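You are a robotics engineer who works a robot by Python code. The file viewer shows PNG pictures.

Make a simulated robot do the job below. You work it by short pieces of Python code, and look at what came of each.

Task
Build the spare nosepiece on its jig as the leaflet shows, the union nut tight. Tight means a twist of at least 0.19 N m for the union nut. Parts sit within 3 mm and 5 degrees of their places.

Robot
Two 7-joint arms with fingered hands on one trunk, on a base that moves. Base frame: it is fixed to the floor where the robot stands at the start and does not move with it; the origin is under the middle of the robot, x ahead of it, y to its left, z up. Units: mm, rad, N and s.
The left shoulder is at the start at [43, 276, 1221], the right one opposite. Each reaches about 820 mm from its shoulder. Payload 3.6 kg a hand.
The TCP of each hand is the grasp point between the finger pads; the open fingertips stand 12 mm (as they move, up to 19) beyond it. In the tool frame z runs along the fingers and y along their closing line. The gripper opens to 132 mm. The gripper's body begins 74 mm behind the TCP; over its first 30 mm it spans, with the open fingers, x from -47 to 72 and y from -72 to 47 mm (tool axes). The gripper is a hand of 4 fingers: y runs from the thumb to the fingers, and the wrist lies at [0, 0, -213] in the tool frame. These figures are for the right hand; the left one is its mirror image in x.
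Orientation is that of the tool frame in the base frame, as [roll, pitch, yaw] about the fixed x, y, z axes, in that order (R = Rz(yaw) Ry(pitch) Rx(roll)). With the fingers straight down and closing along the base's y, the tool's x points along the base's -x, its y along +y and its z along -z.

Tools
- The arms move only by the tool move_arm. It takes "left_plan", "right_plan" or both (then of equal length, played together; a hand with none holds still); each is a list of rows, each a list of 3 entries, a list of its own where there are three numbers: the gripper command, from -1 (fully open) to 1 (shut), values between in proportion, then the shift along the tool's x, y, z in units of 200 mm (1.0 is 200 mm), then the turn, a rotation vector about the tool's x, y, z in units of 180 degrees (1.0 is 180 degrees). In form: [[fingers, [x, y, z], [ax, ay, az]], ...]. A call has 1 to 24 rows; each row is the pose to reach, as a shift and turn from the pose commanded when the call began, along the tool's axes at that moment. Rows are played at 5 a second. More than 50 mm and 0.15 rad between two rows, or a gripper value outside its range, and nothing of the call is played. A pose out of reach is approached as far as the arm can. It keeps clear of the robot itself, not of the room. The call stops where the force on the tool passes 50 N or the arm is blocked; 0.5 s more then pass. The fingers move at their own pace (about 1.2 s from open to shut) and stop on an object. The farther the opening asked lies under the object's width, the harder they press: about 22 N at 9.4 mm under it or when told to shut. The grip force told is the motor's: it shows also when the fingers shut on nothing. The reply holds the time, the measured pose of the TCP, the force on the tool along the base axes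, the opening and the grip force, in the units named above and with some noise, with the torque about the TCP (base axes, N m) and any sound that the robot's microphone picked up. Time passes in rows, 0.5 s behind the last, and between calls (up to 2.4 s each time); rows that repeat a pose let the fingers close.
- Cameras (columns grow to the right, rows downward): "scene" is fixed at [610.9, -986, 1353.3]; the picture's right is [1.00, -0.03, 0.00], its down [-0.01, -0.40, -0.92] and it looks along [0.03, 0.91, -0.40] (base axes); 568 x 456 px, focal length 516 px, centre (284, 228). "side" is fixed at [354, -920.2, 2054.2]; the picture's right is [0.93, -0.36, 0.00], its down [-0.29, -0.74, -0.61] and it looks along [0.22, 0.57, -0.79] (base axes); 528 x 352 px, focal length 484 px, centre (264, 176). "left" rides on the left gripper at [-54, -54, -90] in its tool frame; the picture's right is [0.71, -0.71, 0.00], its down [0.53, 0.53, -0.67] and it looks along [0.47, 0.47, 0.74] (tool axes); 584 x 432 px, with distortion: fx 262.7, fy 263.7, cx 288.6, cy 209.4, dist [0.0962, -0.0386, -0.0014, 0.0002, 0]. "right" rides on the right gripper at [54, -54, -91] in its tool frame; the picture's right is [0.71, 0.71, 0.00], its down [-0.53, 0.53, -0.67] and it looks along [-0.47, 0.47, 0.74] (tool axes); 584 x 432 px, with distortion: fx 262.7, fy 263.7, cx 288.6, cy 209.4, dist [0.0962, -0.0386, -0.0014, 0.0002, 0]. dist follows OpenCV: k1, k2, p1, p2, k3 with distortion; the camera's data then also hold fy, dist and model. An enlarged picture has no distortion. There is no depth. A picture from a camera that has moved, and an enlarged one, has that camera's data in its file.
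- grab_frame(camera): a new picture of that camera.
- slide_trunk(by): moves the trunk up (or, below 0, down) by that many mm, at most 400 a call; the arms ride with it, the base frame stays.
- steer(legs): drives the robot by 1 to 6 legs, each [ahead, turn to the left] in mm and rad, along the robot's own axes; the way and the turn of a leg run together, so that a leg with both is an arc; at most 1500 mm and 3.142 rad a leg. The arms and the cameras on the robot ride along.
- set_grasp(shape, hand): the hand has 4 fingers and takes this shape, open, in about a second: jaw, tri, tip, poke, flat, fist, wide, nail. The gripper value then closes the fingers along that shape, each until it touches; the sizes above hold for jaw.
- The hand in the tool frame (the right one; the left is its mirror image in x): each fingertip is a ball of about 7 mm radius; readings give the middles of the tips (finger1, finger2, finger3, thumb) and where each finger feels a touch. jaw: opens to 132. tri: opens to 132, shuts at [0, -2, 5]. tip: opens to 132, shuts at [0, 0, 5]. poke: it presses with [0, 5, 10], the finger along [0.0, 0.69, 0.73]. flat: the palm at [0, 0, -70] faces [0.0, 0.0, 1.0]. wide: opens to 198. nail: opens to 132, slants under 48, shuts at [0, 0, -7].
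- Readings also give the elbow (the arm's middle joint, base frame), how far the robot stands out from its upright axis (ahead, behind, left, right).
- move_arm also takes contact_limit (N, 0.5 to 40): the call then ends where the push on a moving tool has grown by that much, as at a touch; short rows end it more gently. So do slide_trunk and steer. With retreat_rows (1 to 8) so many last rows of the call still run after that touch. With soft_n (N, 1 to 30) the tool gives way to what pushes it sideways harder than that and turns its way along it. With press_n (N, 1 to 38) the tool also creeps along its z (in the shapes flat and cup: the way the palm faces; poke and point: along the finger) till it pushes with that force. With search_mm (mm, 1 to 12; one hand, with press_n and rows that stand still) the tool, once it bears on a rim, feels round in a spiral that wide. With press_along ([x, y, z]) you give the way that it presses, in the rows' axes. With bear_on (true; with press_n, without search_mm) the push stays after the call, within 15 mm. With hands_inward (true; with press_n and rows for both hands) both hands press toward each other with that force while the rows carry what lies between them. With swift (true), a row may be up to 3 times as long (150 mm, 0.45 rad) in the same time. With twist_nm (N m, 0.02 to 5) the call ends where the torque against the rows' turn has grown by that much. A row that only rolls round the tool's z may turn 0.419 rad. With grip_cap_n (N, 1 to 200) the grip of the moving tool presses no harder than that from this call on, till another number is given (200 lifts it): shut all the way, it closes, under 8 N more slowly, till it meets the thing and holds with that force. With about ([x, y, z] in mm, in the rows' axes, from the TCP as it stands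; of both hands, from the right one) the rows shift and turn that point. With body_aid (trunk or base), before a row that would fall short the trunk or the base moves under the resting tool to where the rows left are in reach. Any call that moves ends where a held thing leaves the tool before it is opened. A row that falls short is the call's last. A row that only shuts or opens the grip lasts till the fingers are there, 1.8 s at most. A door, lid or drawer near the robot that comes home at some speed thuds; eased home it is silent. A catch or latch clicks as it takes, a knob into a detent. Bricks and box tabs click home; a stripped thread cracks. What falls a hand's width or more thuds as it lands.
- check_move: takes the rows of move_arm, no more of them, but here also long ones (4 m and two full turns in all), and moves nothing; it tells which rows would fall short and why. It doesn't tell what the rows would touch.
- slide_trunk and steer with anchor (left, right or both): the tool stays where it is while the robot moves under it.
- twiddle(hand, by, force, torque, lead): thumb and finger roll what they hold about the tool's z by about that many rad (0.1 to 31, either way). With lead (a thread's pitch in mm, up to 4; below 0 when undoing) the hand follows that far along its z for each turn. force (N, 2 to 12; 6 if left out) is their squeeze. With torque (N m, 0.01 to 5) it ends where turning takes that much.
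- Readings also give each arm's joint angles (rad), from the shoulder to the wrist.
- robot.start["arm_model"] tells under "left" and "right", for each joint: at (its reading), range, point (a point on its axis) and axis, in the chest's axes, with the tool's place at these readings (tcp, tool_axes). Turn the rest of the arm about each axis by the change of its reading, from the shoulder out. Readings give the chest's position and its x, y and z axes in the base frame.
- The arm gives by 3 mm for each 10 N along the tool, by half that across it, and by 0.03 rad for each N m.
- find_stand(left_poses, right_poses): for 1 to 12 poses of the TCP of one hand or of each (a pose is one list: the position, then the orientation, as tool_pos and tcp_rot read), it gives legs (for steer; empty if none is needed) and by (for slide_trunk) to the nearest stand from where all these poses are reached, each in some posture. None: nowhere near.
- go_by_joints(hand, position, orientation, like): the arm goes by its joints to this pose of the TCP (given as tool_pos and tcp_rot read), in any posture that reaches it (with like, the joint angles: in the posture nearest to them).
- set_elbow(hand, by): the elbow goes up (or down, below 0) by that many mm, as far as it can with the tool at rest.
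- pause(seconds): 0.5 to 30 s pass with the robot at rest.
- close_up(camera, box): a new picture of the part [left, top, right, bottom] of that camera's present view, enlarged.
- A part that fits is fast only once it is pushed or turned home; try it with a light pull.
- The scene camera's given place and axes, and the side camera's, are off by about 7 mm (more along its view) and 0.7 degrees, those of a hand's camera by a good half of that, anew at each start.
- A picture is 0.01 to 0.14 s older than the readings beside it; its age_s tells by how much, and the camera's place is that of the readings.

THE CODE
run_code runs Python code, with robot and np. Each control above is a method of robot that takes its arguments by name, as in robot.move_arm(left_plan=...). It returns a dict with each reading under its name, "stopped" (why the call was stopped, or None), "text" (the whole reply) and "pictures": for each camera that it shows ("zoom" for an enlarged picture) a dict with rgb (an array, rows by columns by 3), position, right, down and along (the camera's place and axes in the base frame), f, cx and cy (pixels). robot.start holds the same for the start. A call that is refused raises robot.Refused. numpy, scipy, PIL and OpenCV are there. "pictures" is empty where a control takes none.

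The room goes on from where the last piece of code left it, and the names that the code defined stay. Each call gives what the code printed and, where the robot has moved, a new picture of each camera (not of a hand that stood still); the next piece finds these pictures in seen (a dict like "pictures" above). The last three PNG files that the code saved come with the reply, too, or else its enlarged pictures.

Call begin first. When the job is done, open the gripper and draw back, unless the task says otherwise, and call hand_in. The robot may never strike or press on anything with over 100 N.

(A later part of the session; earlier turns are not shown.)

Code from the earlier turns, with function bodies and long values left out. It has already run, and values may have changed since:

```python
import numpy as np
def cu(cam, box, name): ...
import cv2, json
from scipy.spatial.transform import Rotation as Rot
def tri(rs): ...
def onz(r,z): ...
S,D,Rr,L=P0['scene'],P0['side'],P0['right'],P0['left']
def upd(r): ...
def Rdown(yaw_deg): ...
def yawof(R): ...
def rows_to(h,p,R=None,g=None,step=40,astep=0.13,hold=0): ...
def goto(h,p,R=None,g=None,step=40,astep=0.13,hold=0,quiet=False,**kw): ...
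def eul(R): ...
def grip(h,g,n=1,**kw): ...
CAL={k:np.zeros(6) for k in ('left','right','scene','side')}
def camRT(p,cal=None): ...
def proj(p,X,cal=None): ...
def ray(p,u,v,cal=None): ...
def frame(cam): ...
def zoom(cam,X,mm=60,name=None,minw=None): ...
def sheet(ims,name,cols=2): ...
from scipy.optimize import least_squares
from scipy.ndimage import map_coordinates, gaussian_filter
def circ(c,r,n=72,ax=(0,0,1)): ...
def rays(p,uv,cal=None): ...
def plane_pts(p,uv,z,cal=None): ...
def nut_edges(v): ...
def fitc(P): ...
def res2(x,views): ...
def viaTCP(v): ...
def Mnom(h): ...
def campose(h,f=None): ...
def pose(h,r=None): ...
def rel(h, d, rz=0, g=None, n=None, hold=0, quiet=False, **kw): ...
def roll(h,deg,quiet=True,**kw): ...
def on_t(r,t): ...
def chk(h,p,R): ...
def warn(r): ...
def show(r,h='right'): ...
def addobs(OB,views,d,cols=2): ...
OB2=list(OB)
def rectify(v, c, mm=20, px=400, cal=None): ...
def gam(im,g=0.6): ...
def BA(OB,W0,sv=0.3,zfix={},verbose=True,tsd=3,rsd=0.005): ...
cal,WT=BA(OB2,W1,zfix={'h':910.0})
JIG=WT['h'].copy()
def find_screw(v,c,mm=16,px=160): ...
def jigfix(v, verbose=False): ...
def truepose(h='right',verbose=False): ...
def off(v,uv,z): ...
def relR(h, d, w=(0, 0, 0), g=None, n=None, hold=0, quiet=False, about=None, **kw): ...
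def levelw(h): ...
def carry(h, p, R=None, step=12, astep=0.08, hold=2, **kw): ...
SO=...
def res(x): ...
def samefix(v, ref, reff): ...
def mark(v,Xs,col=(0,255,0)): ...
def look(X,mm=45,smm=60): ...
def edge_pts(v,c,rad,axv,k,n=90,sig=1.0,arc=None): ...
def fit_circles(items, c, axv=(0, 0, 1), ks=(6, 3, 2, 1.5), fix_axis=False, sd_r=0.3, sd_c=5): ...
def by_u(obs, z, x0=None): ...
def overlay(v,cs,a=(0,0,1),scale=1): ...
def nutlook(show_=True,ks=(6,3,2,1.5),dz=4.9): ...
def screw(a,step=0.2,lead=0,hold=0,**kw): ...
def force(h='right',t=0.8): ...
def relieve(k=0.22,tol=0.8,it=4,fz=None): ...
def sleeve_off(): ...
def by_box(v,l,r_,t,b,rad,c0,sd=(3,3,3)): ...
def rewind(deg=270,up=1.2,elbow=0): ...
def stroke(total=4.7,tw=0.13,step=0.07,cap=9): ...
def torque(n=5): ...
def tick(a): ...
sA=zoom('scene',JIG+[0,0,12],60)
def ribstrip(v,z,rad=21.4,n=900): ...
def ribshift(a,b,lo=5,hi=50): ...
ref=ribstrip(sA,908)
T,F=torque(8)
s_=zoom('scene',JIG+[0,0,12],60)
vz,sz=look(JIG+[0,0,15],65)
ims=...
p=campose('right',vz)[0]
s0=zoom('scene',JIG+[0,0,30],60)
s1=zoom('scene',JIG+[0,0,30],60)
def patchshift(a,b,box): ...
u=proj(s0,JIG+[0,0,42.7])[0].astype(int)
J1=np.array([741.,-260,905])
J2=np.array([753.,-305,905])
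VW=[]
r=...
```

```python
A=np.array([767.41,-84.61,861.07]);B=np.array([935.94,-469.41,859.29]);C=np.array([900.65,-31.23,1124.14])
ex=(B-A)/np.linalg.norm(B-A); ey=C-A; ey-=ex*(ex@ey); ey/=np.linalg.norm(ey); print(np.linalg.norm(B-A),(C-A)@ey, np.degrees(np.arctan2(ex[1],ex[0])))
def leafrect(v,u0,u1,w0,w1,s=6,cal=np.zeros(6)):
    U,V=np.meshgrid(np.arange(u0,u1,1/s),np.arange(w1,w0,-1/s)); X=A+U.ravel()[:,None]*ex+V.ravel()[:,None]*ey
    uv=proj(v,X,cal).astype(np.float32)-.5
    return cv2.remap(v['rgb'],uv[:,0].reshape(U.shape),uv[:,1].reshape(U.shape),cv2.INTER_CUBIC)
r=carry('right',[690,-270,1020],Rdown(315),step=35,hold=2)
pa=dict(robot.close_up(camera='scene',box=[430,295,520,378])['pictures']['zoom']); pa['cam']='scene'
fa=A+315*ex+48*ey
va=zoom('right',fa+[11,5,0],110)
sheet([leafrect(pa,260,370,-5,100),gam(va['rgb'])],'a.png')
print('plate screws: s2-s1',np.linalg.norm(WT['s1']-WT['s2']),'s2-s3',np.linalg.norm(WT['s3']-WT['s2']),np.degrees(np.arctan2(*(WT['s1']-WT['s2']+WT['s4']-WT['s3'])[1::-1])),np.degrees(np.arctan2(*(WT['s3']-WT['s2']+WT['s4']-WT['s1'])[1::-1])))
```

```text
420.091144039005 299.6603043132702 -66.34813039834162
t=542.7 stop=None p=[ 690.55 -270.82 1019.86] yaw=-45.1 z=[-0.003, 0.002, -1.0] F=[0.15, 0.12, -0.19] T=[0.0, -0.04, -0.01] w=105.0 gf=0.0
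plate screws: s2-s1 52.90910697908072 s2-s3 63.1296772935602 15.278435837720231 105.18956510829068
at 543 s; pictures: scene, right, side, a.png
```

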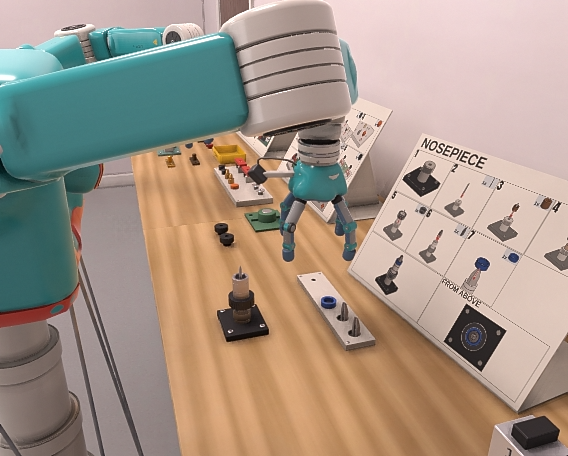

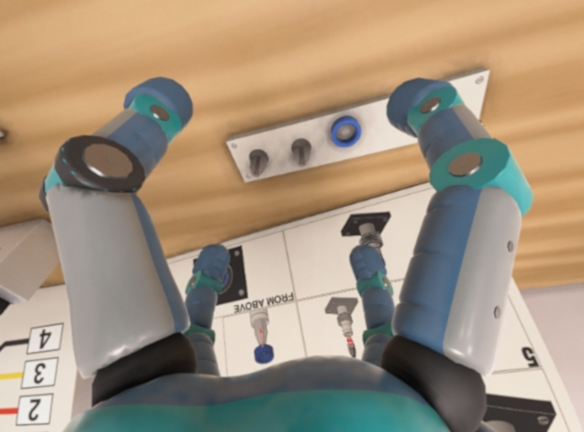

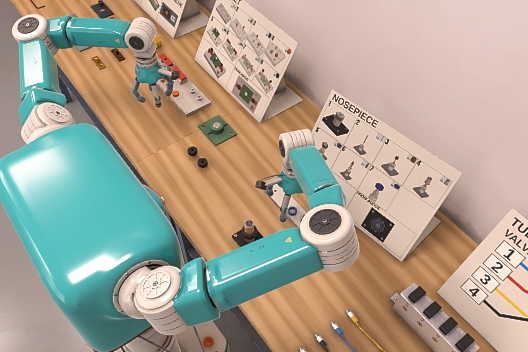

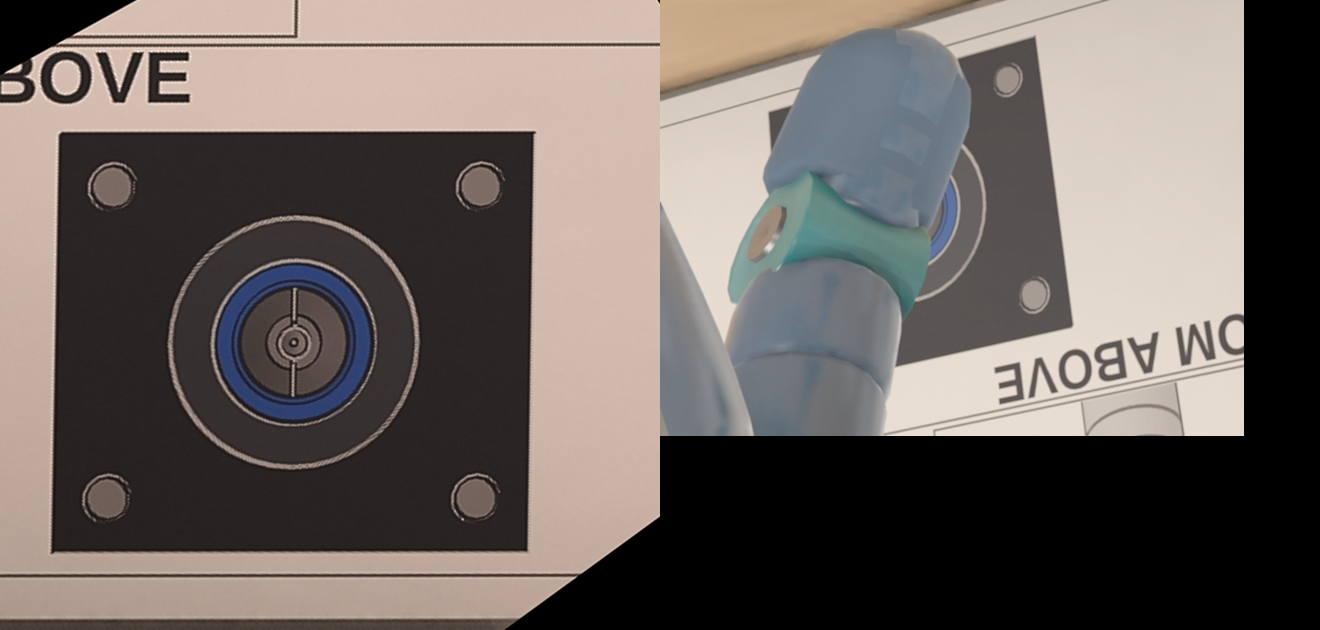

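```python
pk1,e=tri([ray(VW[0],180.5,197),ray(VW[1],264,53),ray(VW[2],411,145),ray(VW[3],250,241)]); print('pocket1',pk1,e)
pk2,e=tri([ray(VW[0],389,143),ray(VW[1],315.5,257),ray(VW[2],202,197),ray(VW[3],324,340)]); print('pocket2',pk2,e)
tp1,e=tri([ray(VW[0],164,263),ray(VW[1],268,110),ray(VW[2],428,212),ray(VW[3],257,146)]); print('top1',tp1,e)
tp2,e=tri([ray(VW[0],401,202),ray(VW[1],324,329),ray(VW[2],192,266),ray(VW[3],332,241)]); print('top2',tp2,e)
r=carry('right',[pk1[0]+20,pk1[1]-15,935],Rdown(330),step=30,hold=3)
a1=zoom('right',pk1+[0,0,13],42); a2=zoom('right',pk2+[0,0,13],42)
a3=zoom('scene',(pk1+pk2)/2+[0,0,13],40)
sheet([gam(a['rgb']) for a in (a1,a2,a3)],'a.png',3)
```

```text
pocket1 [ 741.78 -258.46  870.65] [0.26819600830688745, 0.4846707106056941, 0.6334854091176148, 0.8496396572022139]
pocket2 [ 753.71 -302.42  870.52] [0.3111158565272578, 0.4445363595157977, 0.6532916802029137, 1.059576165537278]
top1 [ 742.06 -258.26  899.54] [0.38386074144467225, 0.3289123009175158, 0.9632440871732152, 0.934440315470536]
top2 [ 754.01 -302.33  899.28] [0.3180469181122246, 0.28774321256680296, 1.081789816905357, 1.0591765365845764]
t=544.6 stop=None p=[ 761.03 -273.43  935.16] yaw=-30.1 z=[0.0, 0.003, -1.0] F=[0.31, -0.43, -0.47] T=[-0.02, -0.02, -0.02] w=105.0 gf=0.0
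at 545 s; pictures: scene, right, side, a.png
```

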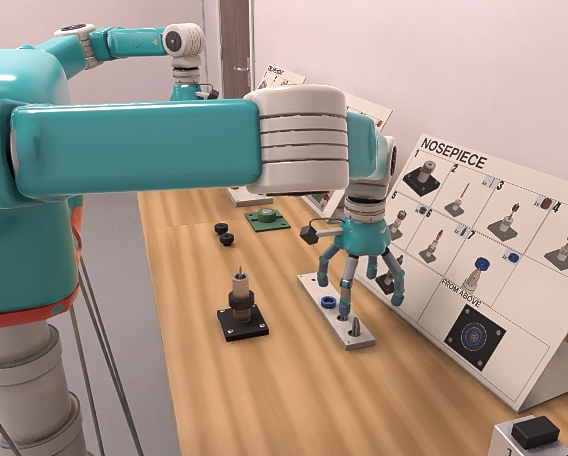

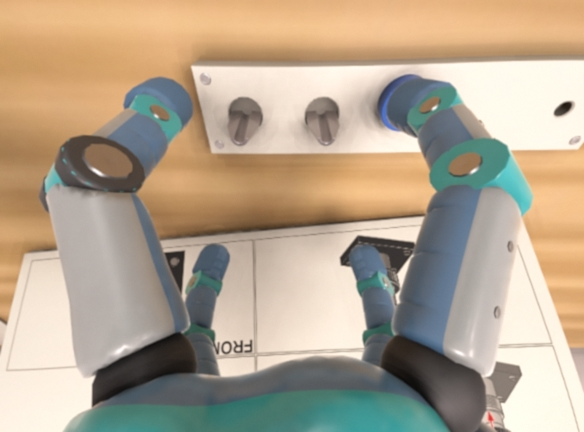

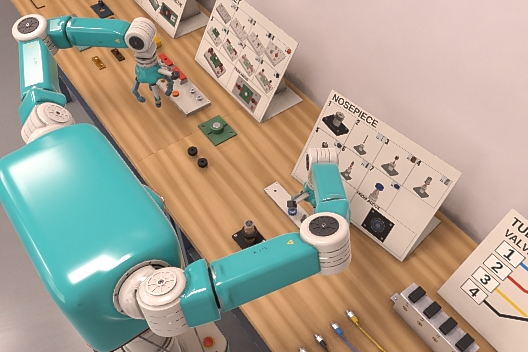

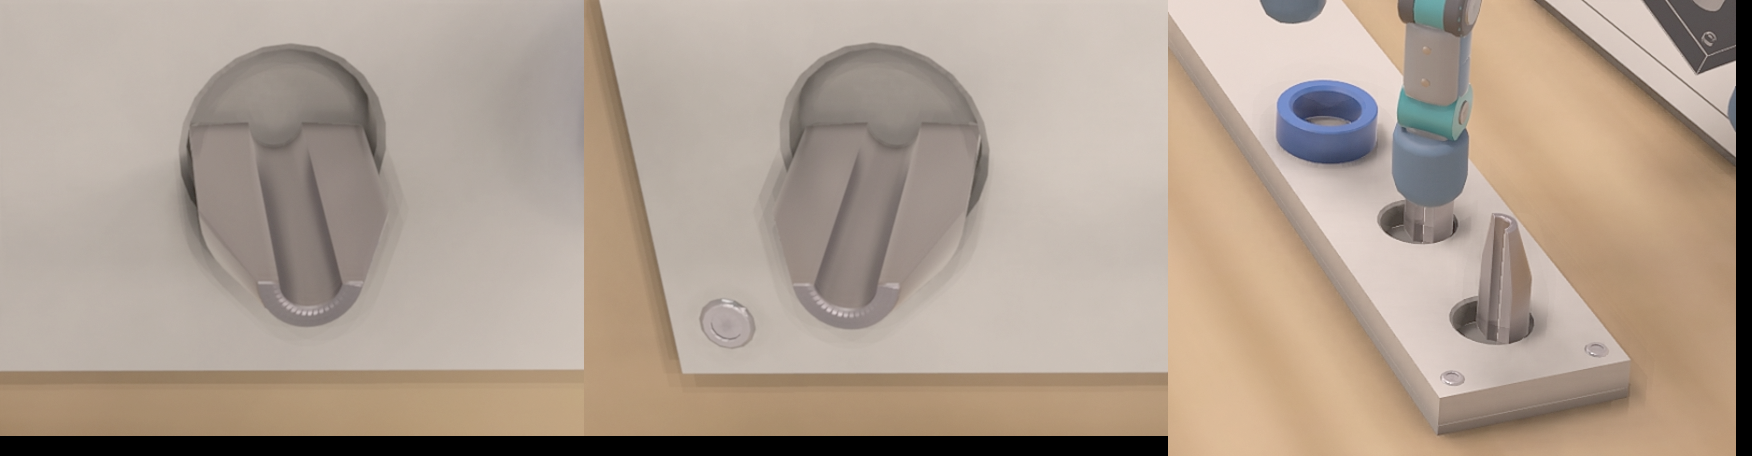

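```python
TH=np.radians(15.25); nb=np.array([np.cos(TH),np.sin(TH),0]); tb=np.array([-nb[1],nb[0],0])
def on_n(r,X0):
    o,d=r; s=((X0-o)@nb)/(d@nb); X=o+s*d; return np.array([(X-X0)@tb,X[2]])
for v,X0,pts in [(a1,pk1,[(190,124),(364,126),(199,215),(387,214),(258,283),(362,282),(250,124),(303,125)]),(a2,pk2,[(221,126),(393,124),(193,214),(381,215),(210,285),(315,285)])]:
    pc=by_box(v,*((180,386,44,None) if v is a1 else (196,405,43,None)),10.2,X0,sd=(2,2,0.3)); print('pocket',pc)
    print([on_n(ray(v,*p),np.r_[pc[:2],0]+0.2*nb).round(1).tolist() for p in pts])
    for i,j,z in((0,1,866.5),(4,5,899.5)):
        d=onz(ray(v,*pts[j]),z)-onz(ray(v,*pts[i]),z); print('  dir',np.degrees(np.arctan2(d[1],d[0]))-90,np.linalg.norm(d))
```

```text
pocket [ 740.37 -258.79  870.93]
[[-9.2, 864.5], [9.0, 865.2], [-9.3, 886.6], [8.5, 886.5], [-4.8, 900.4], [4.4, 900.3], [-2.9, 864.6], [2.7, 864.9]]
  dir 14.38815986929788 18.104798337623876
  dir 15.67885252297964 9.215583534575755
pocket [ 752.44 -303.07  870.85]
[[-9.1, 865.1], [8.8, 864.7], [-8.3, 886.1], [9.5, 886.5], [-4.3, 900.4], [4.9, 900.5]]
  dir 15.723940043069419 17.74365547655073
  dir 15.082101293980614 9.23901573066483
at 545 s; pictures: none, as the robot has not moved
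```

```python
PK1=np.array([741.5,-258.5,871.]); PK2=np.array([753.5,-302.6,871.])
r=carry('right',[690,-270,1010],Rdown(330),step=30,hold=0)
r=roll('right',-134.75)
r=upd(robot.set_elbow(hand='right',by=120))
r=carry('right',[670,-272,1010],Rdown(195.25),step=30,hold=0)
r=upd(robot.set_grasp(shape='tip',hand='right')); r=grip('right',0.6,2); show(r); print(r['right_fingertips'],r['right_elbow'])
G1=PK1+3.5*nb
r=carry('right',[G1[0]-15,G1[1]-4,960],Rdown(195.25),step=25,hold=0)
r=carry('right',[G1[0],G1[1],925],Rdown(195.25),step=20,hold=3)
def jaw_wire(o,R):
    # o: bottom centre on the axis; R columns: toward the round back, along the split, up
    t=np.linspace(-np.pi/2,np.pi/2,19); L=[]
    for rr,h in((9,0),(9,21.4),(4.6,35),(2.8,35)): L.append(np.c_[np.maximum(rr*np.cos(t),0.2),rr*np.sin(t),np.full(19,h)])
    for s in(1,-1): L.append(np.array([[0.2,9*s,h] for h in np.linspace(0,21.4,8)]+[[0.2,(9-4.4*k)*s,21.4+13.6*k] for k in np.linspace(0,1,6)]))
    return np.vstack(L)@R.T+o
def Rz(deg): return Rot.from_euler('z',deg,degrees=True).as_matrix()
def dots(v,P,g=0.75,col=(0,255,0),im=None):
    im=gam(v['rgb'],g) if im is None else im
    for u in proj(v,P): cv2.circle(im,(int(round((u[0]-.5)*16)),int(round((u[1]-.5)*16))),12,col,-1,cv2.LINE_AA,4)
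    return im
v=zoom('right',PK1+[0,0,14],50); s_=zoom('scene',PK1+[0,0,25],60)
sheet([dots(v,np.vstack([jaw_wire(PK1-[0,0,6],Rz(15.25)),circ(PK1,10.2,36)])),s_],'a.png')
```

```text
t=546.2 stop=None p=[ 691.41 -267.13 1009.86] yaw=-30.2 z=[0.001, -0.003, -1.0] F=[-0.5, 0.0, 0.4] T=[0.03, 0.01, -0.01] w=105.0 gf=0.1
t=550.8 stop=None p=[ 671.63 -273.81 1010.29] yaw=-165.1 z=[-0.0, 0.003, -1.0] F=[-0.2, -0.6, 0.2] T=[0.02, 0.02, 0.02] w=105.0 gf=0.2
t=554.6 stop=None p=[ 671.51 -273.58 1010.15] yaw=-165.1 z=[-0.001, 0.003, -1.0] F=[0.11, -0.18, -0.09] T=[0.01, -0.01, 0.01] w=25.3 gf=0.0
[[95.1, 0.1, -7.6], [-0.4, 18.7, 4.3], [-95.8, -0.5, -8.8], [-0.2, -20.3, 5.5]] [551.6, -437.5, 1433.0]
t=556.1 stop=None p=[ 727.66 -260.25  960.18] yaw=-164.6 z=[0.001, 0.001, -1.0] F=[-0.4, -0.5, -0.7] T=[-0.05, -0.03, 0.01] w=26.0 gf=0.1
t=557.5 stop=None p=[ 745.38 -258.22  924.29] yaw=-164.7 z=[-0.002, -0.0, -1.0] F=[0.07, 0.22, -0.24] T=[0.01, -0.01, -0.01] w=26.0 gf=0.1
at 558 s; pictures: scene, right, side, a.png
```

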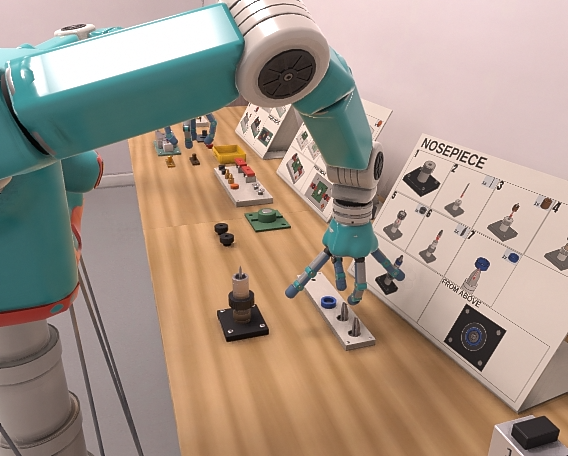

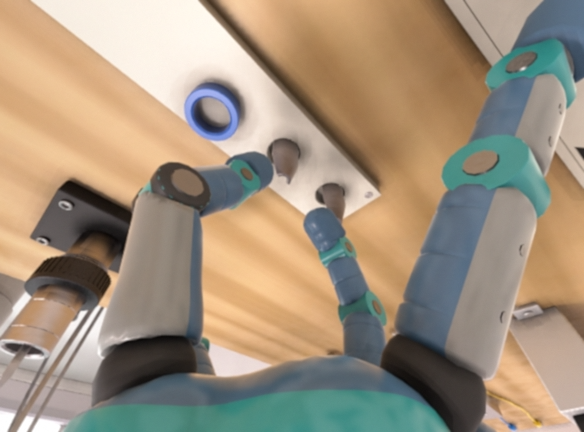

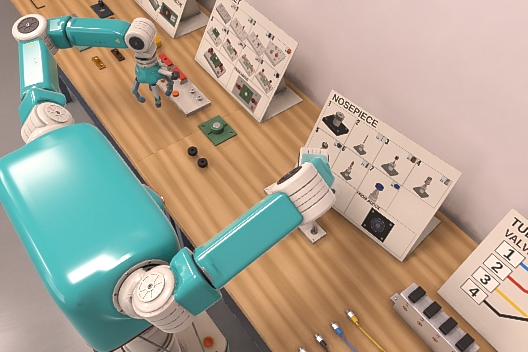

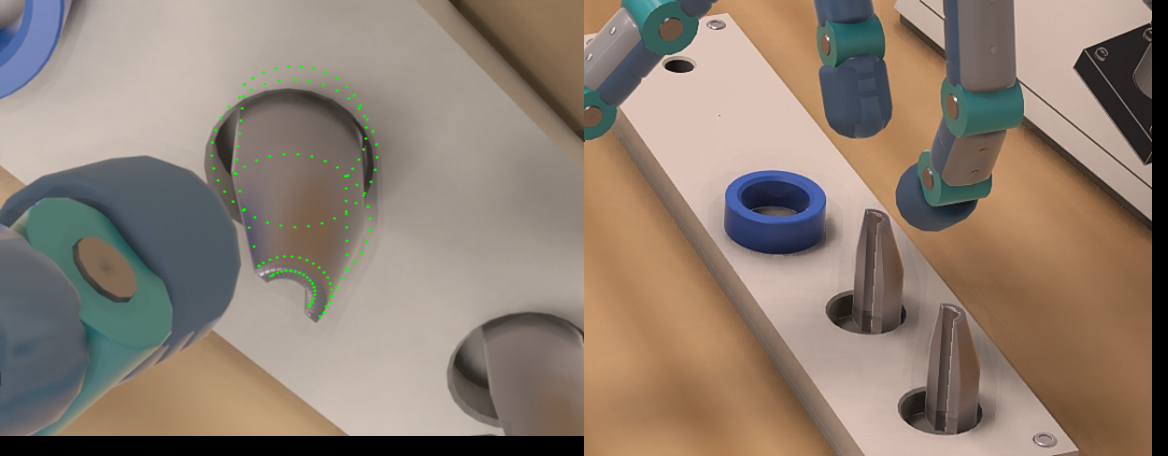

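```python
A2=onz(ray(S,349,271),861); B2=onz(ray(S,519,410),860); nl=np.cross(ex,ey); nl*=-np.sign(nl[0]); print(A2,B2,nl)
for G in (G1,PK2+3.5*nb):
    f1=np.r_[G[:2],886+8]+96*nb; print('finger1 to leaflet',(f1-A2)@nl-8,(f1-B2)@nl-8,'camera',(np.r_[G[:2],886+91]+54*nb+54*tb-A2)@nl-25)
pc=by_box(v,205,373,88,None,10.2,PK1,sd=(2,2,0.4)); d=pc+3.5*nb-campose('right',v)[0]; print(pc,d)
r=relR('right',[d[0],d[1],-24],levelw('right')*0.6,n=6,hold=1,contact_limit=1.5)
v=zoom('right',PK1+[0,0,14],50); s_=zoom('scene',PK1+[0,0,25],60)
sheet([dots(v,circ(PK1,10.2,36)),s_],'a.png')
```

```text
[782.01 -76.13 861.  ] [ 949.05 -467.25  860.  ] [-0.8  -0.35  0.48]
finger1 to leaflet 18.532406618710397 14.72036409072102 camera 70.69853495413858
finger1 to leaflet 24.50636014520409 20.694317617214733 camera 76.6724884806323
[ 740.46 -258.96  871.29] [ -1.54   0.18 -53.  ]
t=559.1 stop=None p=[ 744.16 -258.61  900.94] yaw=-164.6 z=[-0.002, 0.0, -1.0] F=[-0.5, -0.2, 0.5] T=[0.01, -0.01, -0.01] w=26.0 gf=0.0
at 559 s; pictures: scene, right, side, a.png
```

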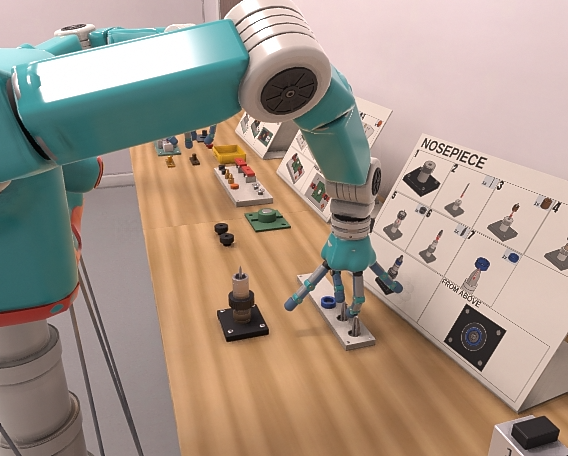

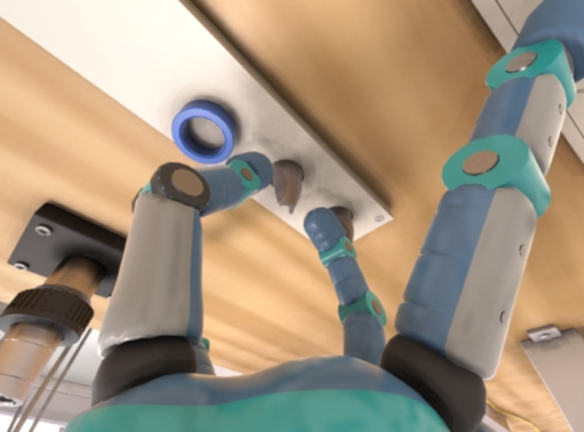

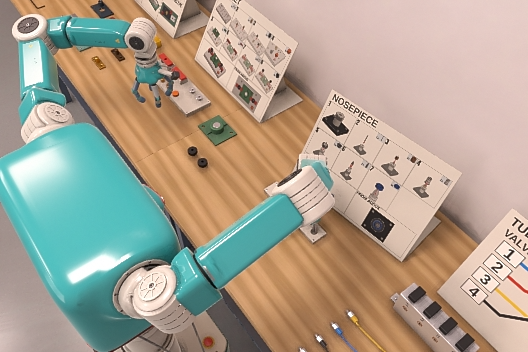

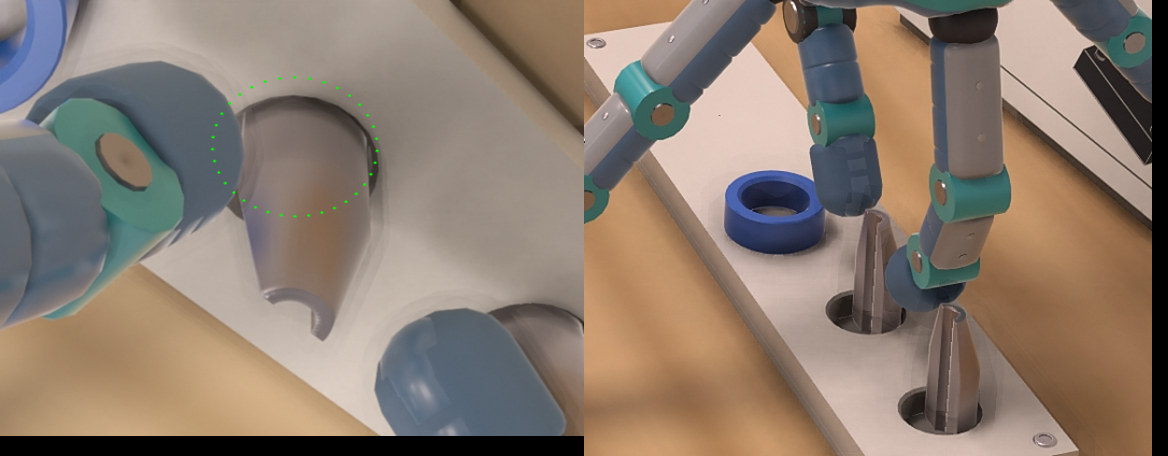

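```python
def jaw_in_tray(v,cl,cr,top,right,PK):
    R=Rz(15.25)
    def res(o):
        uv=proj(v,np.array([[.2,4.6,35],[.2,-4.6,35]])@R.T+o); out=list((uv-np.array([cl,cr])).ravel())
        c=proj(v,circ(o+[0,0,6],10.2,180))
        if top is not None: out.append(c[:,1].min()-top)
        if right is not None: out.append(c[:,0].max()-right)
        return np.r_[np.array(out)/1.5,(o-(PK-[0,0,6]))/np.array([2,2,0.7])]
    s=least_squares(res,PK-[0,0,6]); p,Rt=campose('right',v); print('jaw bottom',s.x,'in tool',Rt.T@(s.x-p),'res',s.fun[:-3]*1.5); return s.x,p
o,p=jaw_in_tray(v,(261,294),(324,341),95,380,PK1); d=o+3.5*nb+[0,0,21]-p; print(d)
r=relR('right',d,n=8,hold=2,contact_limit=1.5)
v=zoom('right',PK1+[0,0,16],50); s_=zoom('scene',PK1+[0,0,25],60)
sheet([gam(v['rgb'],.75),s_],'a.png')
```

```text
jaw bottom [ 740.65 -260.51  865.09] in tool [-3.84  0.93 35.86] res [ 1.39  0.97 -0.23 -0.04 -1.2  -1.4 ]
[ -0.14  -0.99 -14.86]
t=561.3 stop=None p=[ 745.54 -258.82  885.18] yaw=-164.5 z=[-0.001, 0.001, -1.0] F=[0.04, -0.13, 0.16] T=[0.01, 0.02, 0.04] w=26.1 gf=0.0
at 561 s; pictures: scene, right, side, a.png
```

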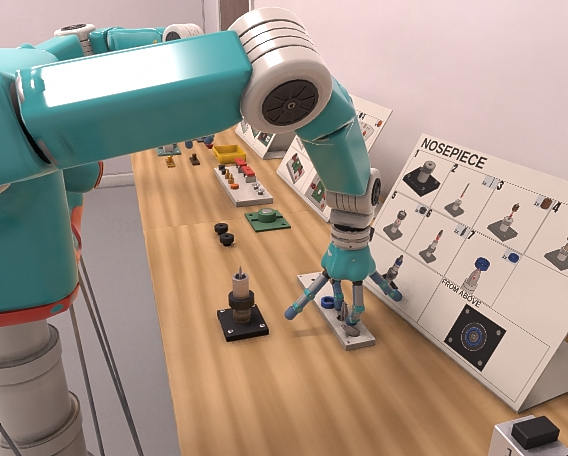

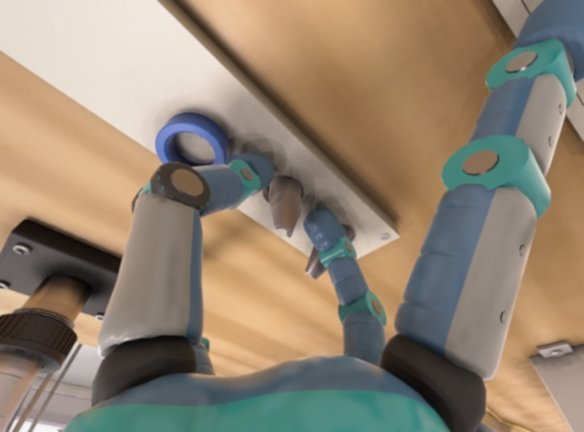

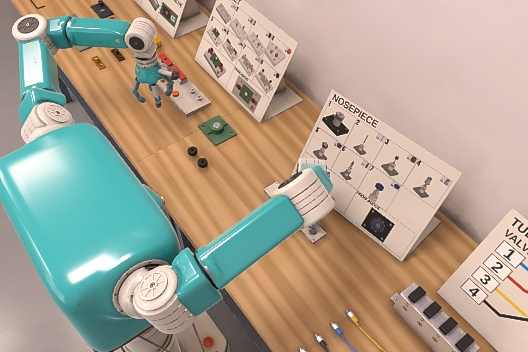

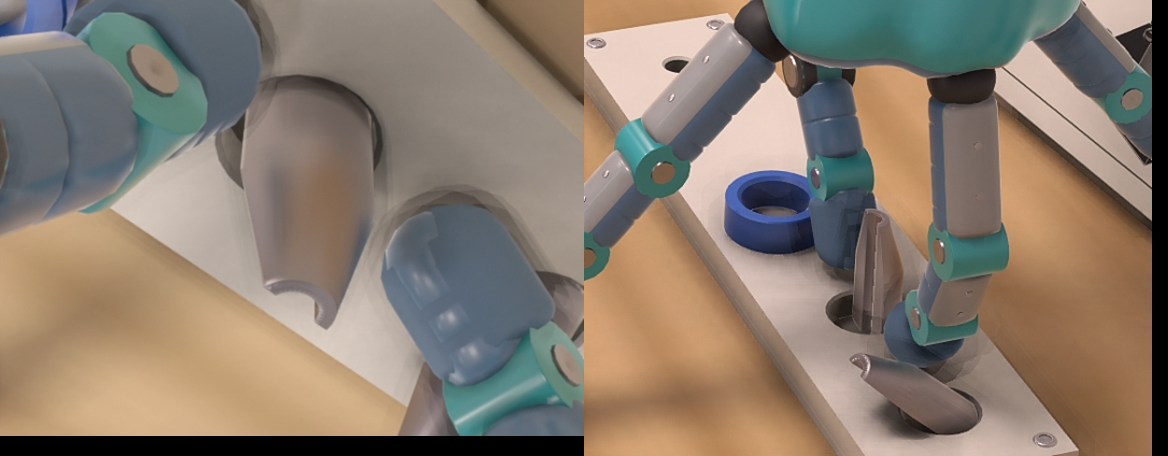

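```python
o,p=jaw_in_tray(v,(262,284),(327,329),75,383,PK1); v_before=v
r=grip('right',0.66,2,grip_cap_n=5); print(r['right_grip_width'],r['right_grasp_force'],r['right_fingertips'],r.get('right_touch'))
va=zoom('right',PK1+[0,0,16],50)
r=grip('right',1.0,5); show(r); print(r['right_fingertips'],r.get('right_touch'))
v=zoom('right',PK1+[0,0,16],50); s_=zoom('scene',PK1+[0,0,25],60)
sheet([gam(va['rgb'],.75),gam(v['rgb'],.75),s_],'a.png',3)
```

```text
jaw bottom [ 741.42 -259.93  864.89] in tool [-4.26 -0.   20.29] res [ 2.    1.8  -0.94 -0.41 -1.64 -1.38]
22.4 0.1 [[92.3, 0.5, -6.7], [0.0, 17.2, 5.2], [-95.0, -0.1, -8.9], [0.6, -17.3, 5.2]] None
t=563.8 stop=stopped in row 4 (right hand): the held thing left the tool; the commanded pose is now the measured one p=[ 744.53 -257.84  885.4 ] yaw=-164.6 z=[-0.0, 0.0, -1.0] F=[0.06, -0.05, -0.03] T=[0.0, 0.01, -0.01] w=4.4 gf=2.7
[[96.0, 0.2, -8.5], [-0.1, 11.5, 5.0], [-93.3, 0.3, -6.0], [-0.8, -7.1, 4.8]] [None, None, None, [-2.7, -5.9, 10.3]]
at 564 s; pictures: scene, right, side, a.png
```

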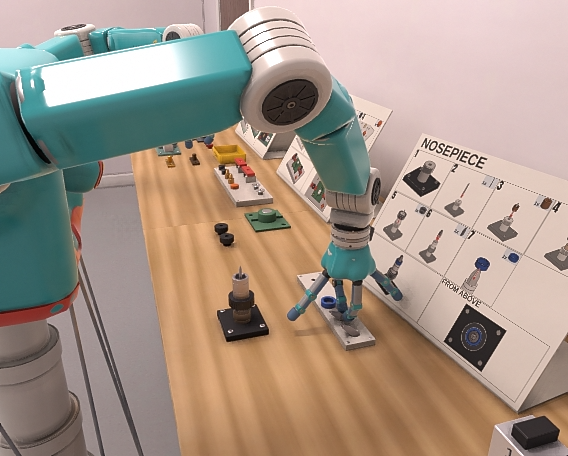

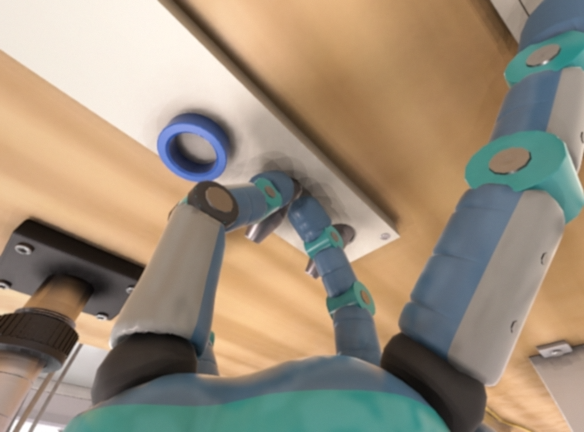

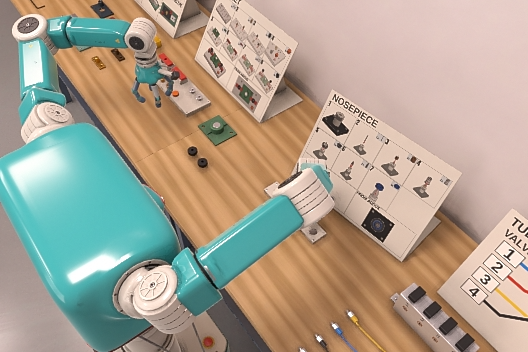

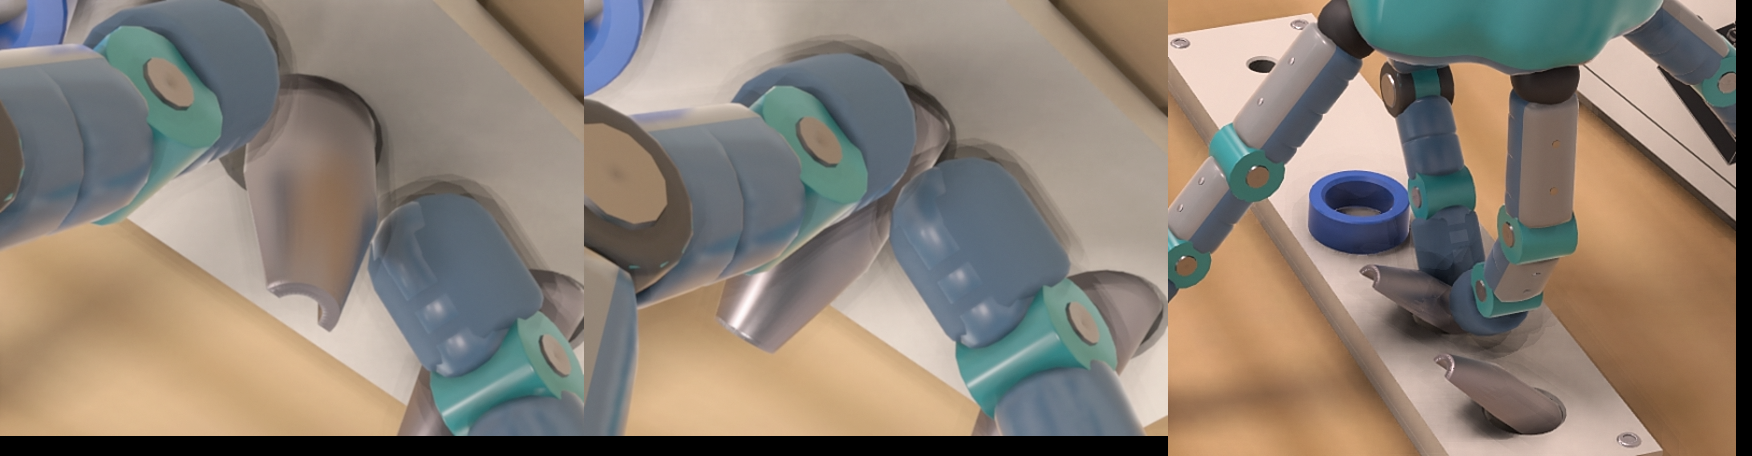

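```python
r=grip('right',0.62,3); show(r); print(r.get('right_touch'))
r=relR('right',[0,0,25],n=8,hold=0,contact_limit=2)
r=relR('right',[-15,-4,45],n=4,hold=0)
r=carry('right',[690,-285,1000],Rdown(195.25),step=30,hold=0)
r=upd(robot.set_grasp(shape='jaw',hand='right')); r=grip('right',-0.6,1)
M=(PK1+PK2)/2-8*nb+[0,0,6]
VL=[]
for yaw,dp in ((195,(0,0,0)),(105,(0,0,0)),(285,(0,0,0))):
    if yaw==285: roll('right',100)
    r=carry('right',[M[0],M[1],935],Rdown(yaw),step=35,astep=0.14,hold=3); VL.append(zoom('right',M,70))
VL.append(zoom('scene',M,40))
sheet([gam(v['rgb'],.8) for v in VL],'a.png')
```

```text
t=565.3 stop=None p=[ 744.52 -258.43  884.97] yaw=-164.6 z=[-0.001, -0.001, -1.0] F=[0.19, 0.23, -0.19] T=[-0.02, 0.02, 0.0] w=24.6 gf=0.0
None
t=567.2 stop=None p=[ 743.51 -258.77  908.22] yaw=-164.6 z=[-0.0, -0.0, -1.0] F=[-0.8, 0.9, 0.1] T=[0.01, 0.02, 0.03] w=24.6 gf=0.1
t=568.4 stop=None p=[ 729.51 -263.44  954.57] yaw=-164.6 z=[0.001, -0.0, -1.0] F=[-0.2, -0.7, -0.4] T=[-0.02, 0.03, 0.0] w=24.6 gf=0.0
t=569.7 stop=None p=[ 689.47 -282.99 1002.02] yaw=-164.6 z=[0.001, -0.001, -1.0] F=[0.1, 0.1, 0.2] T=[-0.03, -0.01, -0.02] w=24.6 gf=0.1
t=573.5 stop=None p=[ 740.74 -283.99  933.49] yaw=-165.2 z=[-0.003, -0.001, -1.0] F=[-0.15, -0.21, -0.33] T=[0.0, -0.02, -0.01] w=104.3 gf=0.0
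t=577.6 stop=None p=[ 738.35 -283.37  935.59] yaw=105.2 z=[0.004, 0.002, -1.0] F=[0.05, 0.21, -0.05] T=[-0.02, 0.01, -0.04] w=104.3 gf=0.1
t=583.1 stop=None p=[ 739.68 -283.07  933.96] yaw=-75.3 z=[-0.0, 0.001, -1.0] F=[-0.19, 0.3, 0.06] T=[0.01, 0.01, -0.03] w=104.3 gf=0.0
at 583 s; pictures: scene, right, side, a.png
```

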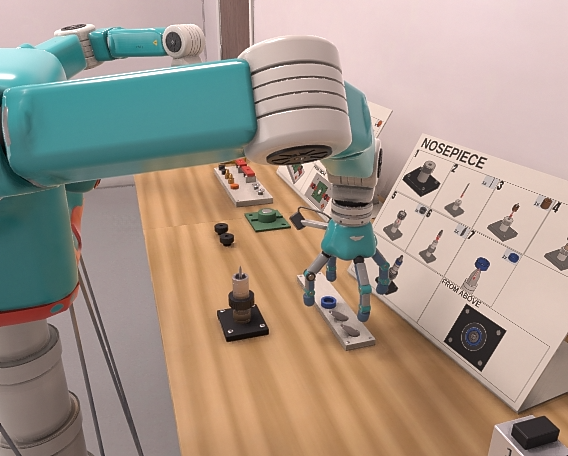

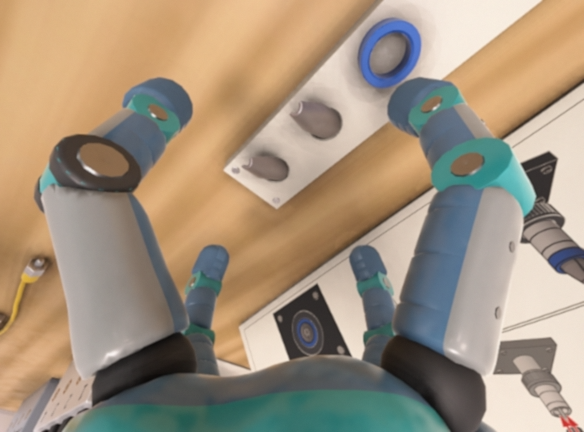

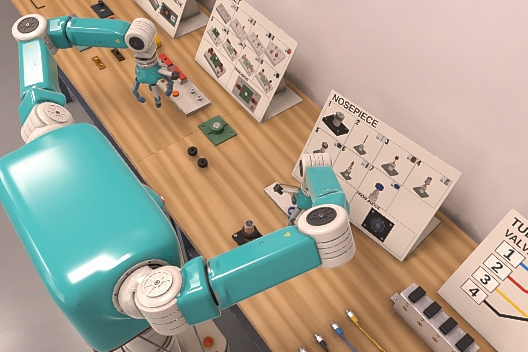

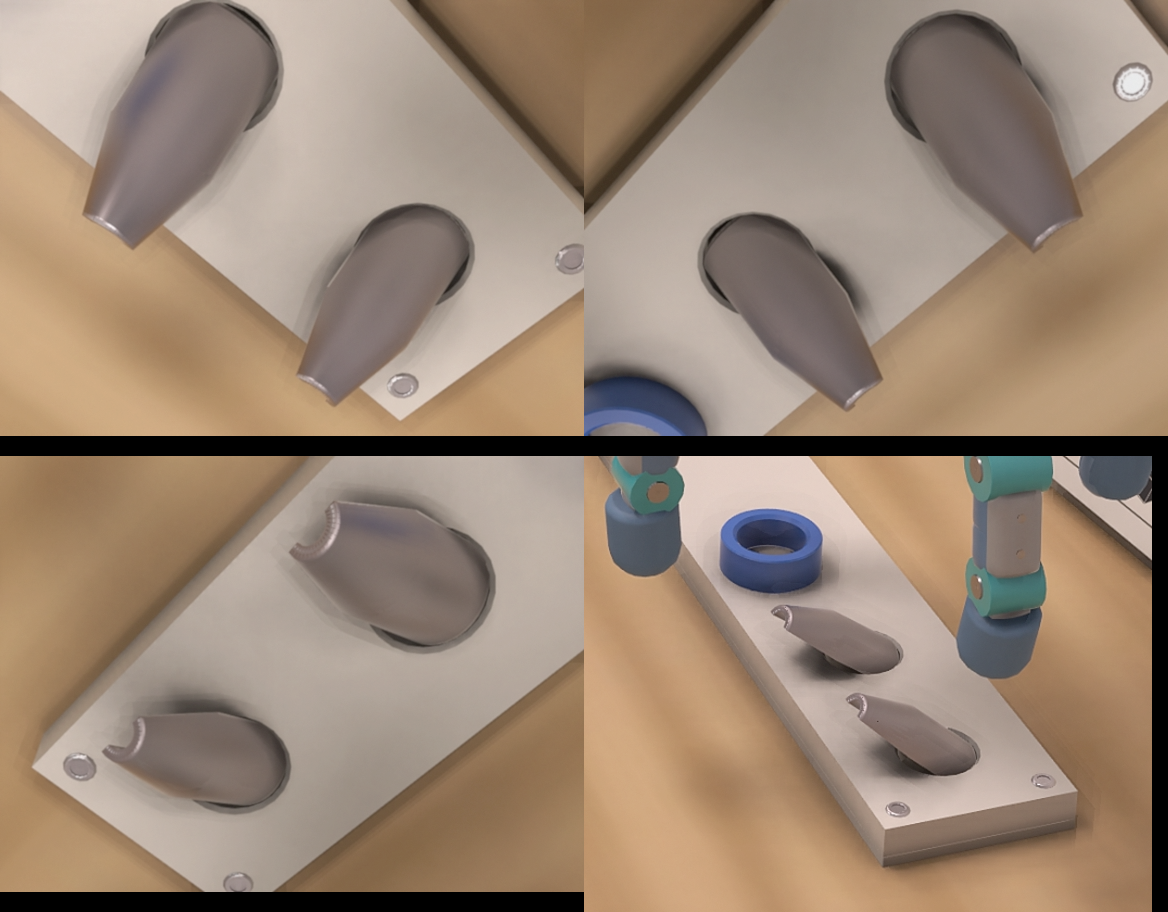

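```python
JP={'t+':[.2,4.6,35],'t-':[.2,-4.6,35],'s+':[.2,9,21.4],'s-':[.2,-9,21.4],'b+':[.2,9,0],'b-':[.2,-9,0]}
def fit_jaw(obs,o0,R0,sd_o=3,sd_w=0.3,verbose=True):
    def res(x):
        R=Rot.from_rotvec(x[3:]).as_matrix()@R0; out=[]
        for v,k,uv in obs:
            P=np.array(JP[k] if isinstance(k,str) else k,float); q=proj(v,R@P+x[:3])[0]
            w=0.35 if (isinstance(k,str) and k[0]=='s') else 1
            out+=[(q[i]-uv[i])*w/(2 if v['cam']!='scene' else 1) for i in (0,1) if uv[i] is not None]
        return np.r_[out,(x[:3]-o0)/sd_o,x[3:]/sd_w]
    s=least_squares(res,np.r_[o0,0,0,0],x_scale=[1,1,1,.05,.05,.05],loss='soft_l1'); R=Rot.from_rotvec(s.x[3:]).as_matrix()@R0
    if verbose: print('bottom',s.x[:3],'axis',np.round(R[:,2],3).tolist(),'lean',np.degrees(np.arccos(R[2,2])).round(1),'split',np.round(R[:,1],3).tolist(),'split az-90',(np.degrees(np.arctan2(R[1,1],R[0,1]))-90).round(1),'rms',np.std(s.fun[:-6]).round(2))
    return s.x[:3],R
def un(uv,k): return (uv[0]-584*(k%2),uv[1]-456*(k//2))
o1=[(0,'t+',(83,212)),(0,'t-',(134,250)),(0,'s+',(110,115)),(0,'s-',(210,183)),(1,'t+',(850,411)),(1,'t-',(883,379)),(1,'s+',(773,355)),(1,'s-',(850,293)),(2,'t+',(331,501)),(2,'t-',(290,551)),(2,'s+',(410,507)),(2,'s-',(331,603))]
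o2=[(0,'t+',(297,374)),(0,'t-',(335,407)),(0,'s+',(328,288)),(0,'s-',(400,355)),(1,'t+',(1035,253)),(1,'t-',(1083,215)),(1,'s+',(958,187)),(1,'s-',(1051,118)),(2,'t+',(137,714)),(2,'t-',(102,750)),(2,'s+',(220,713)),(2,'s-',(158,792))]
Rl=Rz(15.25)@Rot.from_euler('y',-52,degrees=True).as_matrix()
LJ=[fit_jaw([(VL[k],n,un(uv,k)) for k,n,uv in o],PK-[0,0,6]+3*nb,Rl) for o,PK in((o1,PK1),(o2,PK2))]
for (o,R),PK in zip(LJ,(PK1,PK2)): print('foot from pocket centre n,t',(o-PK)@nb,(o-PK)@tb,'top',o+35*R[:,2],'shoulder',o+21.4*R[:,2])
sheet([dots(v,np.vstack([jaw_wire(*j) for j in LJ])) for v in VL],'a.png')
```

```text
bottom [ 744.49 -257.59  867.77] axis [-0.781, -0.264, 0.566] lean 55.5 split [-0.339, 0.94, -0.029] split az-90 19.8 rms 1.45
bottom [ 757.92 -300.89  869.23] axis [-0.805, -0.203, 0.558] lean 56.1 split [-0.271, 0.962, -0.042] split az-90 15.8 rms 1.26
foot from pocket centre n,t 3.121831929989849 0.09490423883254702 top [ 717.16 -266.84  887.58] shoulder [ 727.78 -263.25  879.88]
foot from pocket centre n,t 4.7176294825921135 0.4897552949368062 top [ 729.76 -307.98  888.76] shoulder [ 740.71 -305.23  881.17]
at 583 s; pictures: a.png
```

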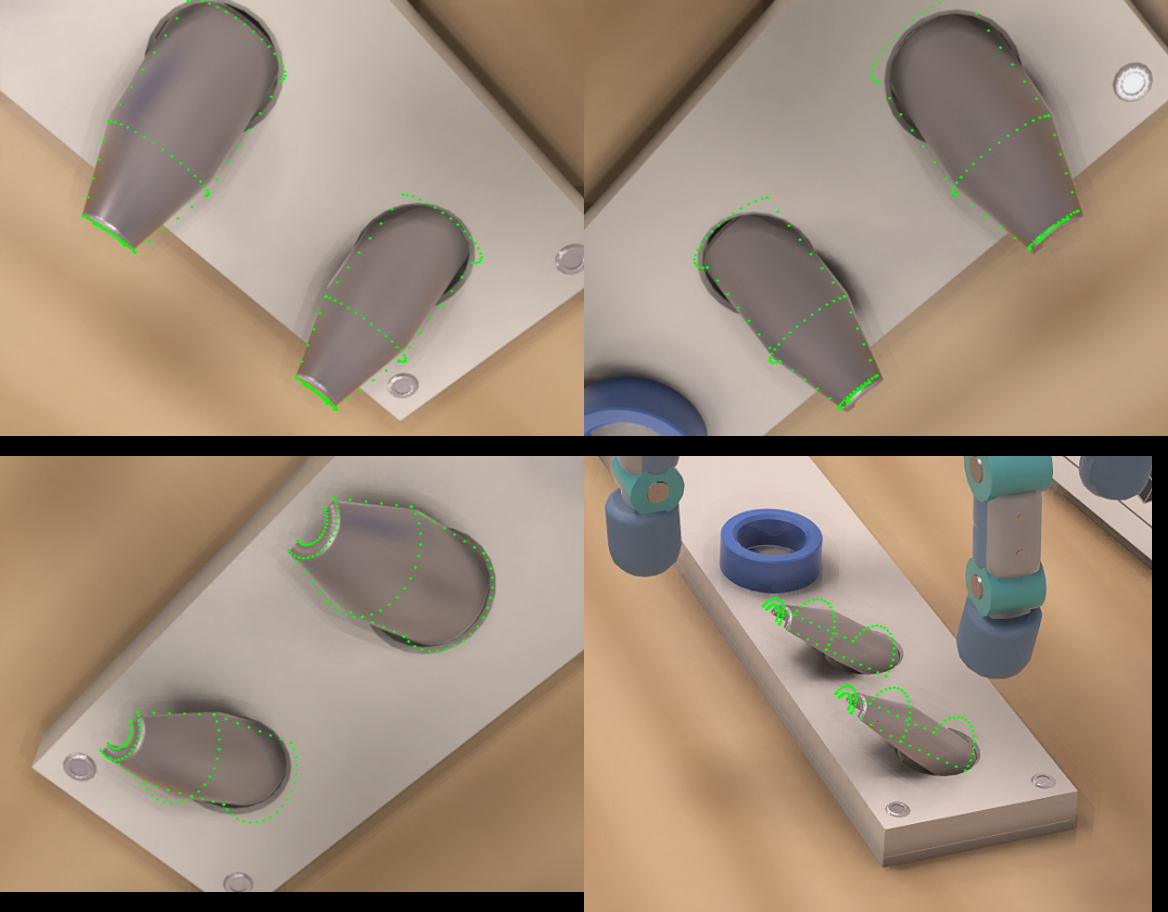

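```python
OB3=list(OB2)
for v,d in [(VW[0],{'t4':(469,20),'t3':(493,206),'p1':(180.5,197),'p2':(389,143)}),(VW[1],{'t3':(254,345),'t4':(413,311),'p1':(264,53),'p2':(315.5,257)}),(VW[2],{'t3':(81,136),'t4':(148,290),'p1':(411,145),'p2':(202,197)}),
            (VL[0],{'t3':(402,385),'t4':(571,258.5)}),(VL[1],{'t3':(549,81)}),(VL[2],{'t3':(80,310),'t4':(238,428)})]:
    for n,uv in d.items(): OB3.append((v,n,np.array(uv,float)))
W3=dict(WT); W3.update(t3=np.array([741,-325,872.]),t4=np.array([777,-315,872.]),p1=PK1.copy(),p2=PK2.copy())
cal3,W3=BA(OB3,W3,sv=0.55,zfix={'h':910.0,'nh':871.4,'t1':872,'t2':872,'t3':872,'t4':872,'p1':871.4,'p2':871.4}); print(CAL['right'])
SO2=SO+[(VW[3],W3['t3'],(284,397)),(VW[3],W3['t4'],(428,369)),(VW[3],W3['p1'],(250,241)),(VW[3],W3['p2'],(324,340))]
def res(x): return np.r_[np.concatenate([(proj(v,X,x)[0]-u)/1.0 for v,X,u in SO2]),x[:3]/7,x[3:]/0.012]
print('before',res(CAL['scene'])[:-6].reshape(-1,2).T)
s=least_squares(res,np.zeros(6),x_scale=[1,1,1,.002,.002,.002]); print(s.x[:3],s.x[3:]*1000,s.fun[:-6].reshape(-1,2).T); cal_s=s.x
```

```text
cal [ 0.19 -2.63 -3.55] [ 1.07 -5.12 -5.09] sd [0.45 0.57 1.28] [2.64 3.33 3.7 ] pix rms 0.36656734965947857
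h [ 574.4  -256.86  909.97] [0.25 0.25 0.19]
s1 [ 607.77 -280.1   874.56] [0.37 0.34 0.43]
s2 [ 557.1  -294.04  873.85] [0.33 0.37 0.45]
s3 [ 540.68 -233.5   874.01] [0.36 0.34 0.46]
s4 [ 591.42 -219.77  873.73] [0.34 0.38 0.45]
tip [ 705.43 -128.35  938.73] [0.26 0.28 0.48]
nh [ 705.62 -128.19  871.39] [0.27 0.28 0.17]
t1 [ 719.03 -105.    872.05] [0.35 0.38 0.17]
t2 [ 682.23 -115.04  871.99] [0.3  0.33 0.17]
bush [ 717.52 -171.94  887.18] [0.3  0.34 0.49]
ring [ 722.76 -218.67  879.98] [0.47 0.73 0.81]
t3 [ 738.99 -325.72  871.92] [0.34 0.41 0.16]
t4 [ 775.79 -315.72  871.98] [0.4  0.4  0.16]
p1 [ 740.92 -258.69  871.45] [0.3  0.31 0.17]
p2 [ 752.62 -302.24  871.44] [0.3  0.32 0.17]
[ 0.3  -1.96 -4.47  0.   -0.01 -0.01]
before [[ 0.54  0.52 -0.82  1.04 -1.11  0.3   0.58  0.62 -1.44 -0.19 -8.88 -9.35 -6.27 -8.52]
 [-1.05 -0.89  1.55 -1.19  1.75  0.04  0.11 -0.11  0.22 -0.44 -3.64 -3.39 -1.63 -3.11]]
[-7.25  0.69  6.15] [ 4.48 21.01 -4.1 ] [[ 1.47 -1.6  -0.61  3.   -1.62  2.17 -0.23  0.32  0.69 -0.12 -0.68 -0.64 -0.94 -1.05]
 [-1.81 -0.89  2.72  0.01  1.96 -1.4   0.15  0.2   0.6  -0.09 -0.73 -0.45  0.27 -0.51]]
at 583 s; pictures: none, as the robot has not moved
```

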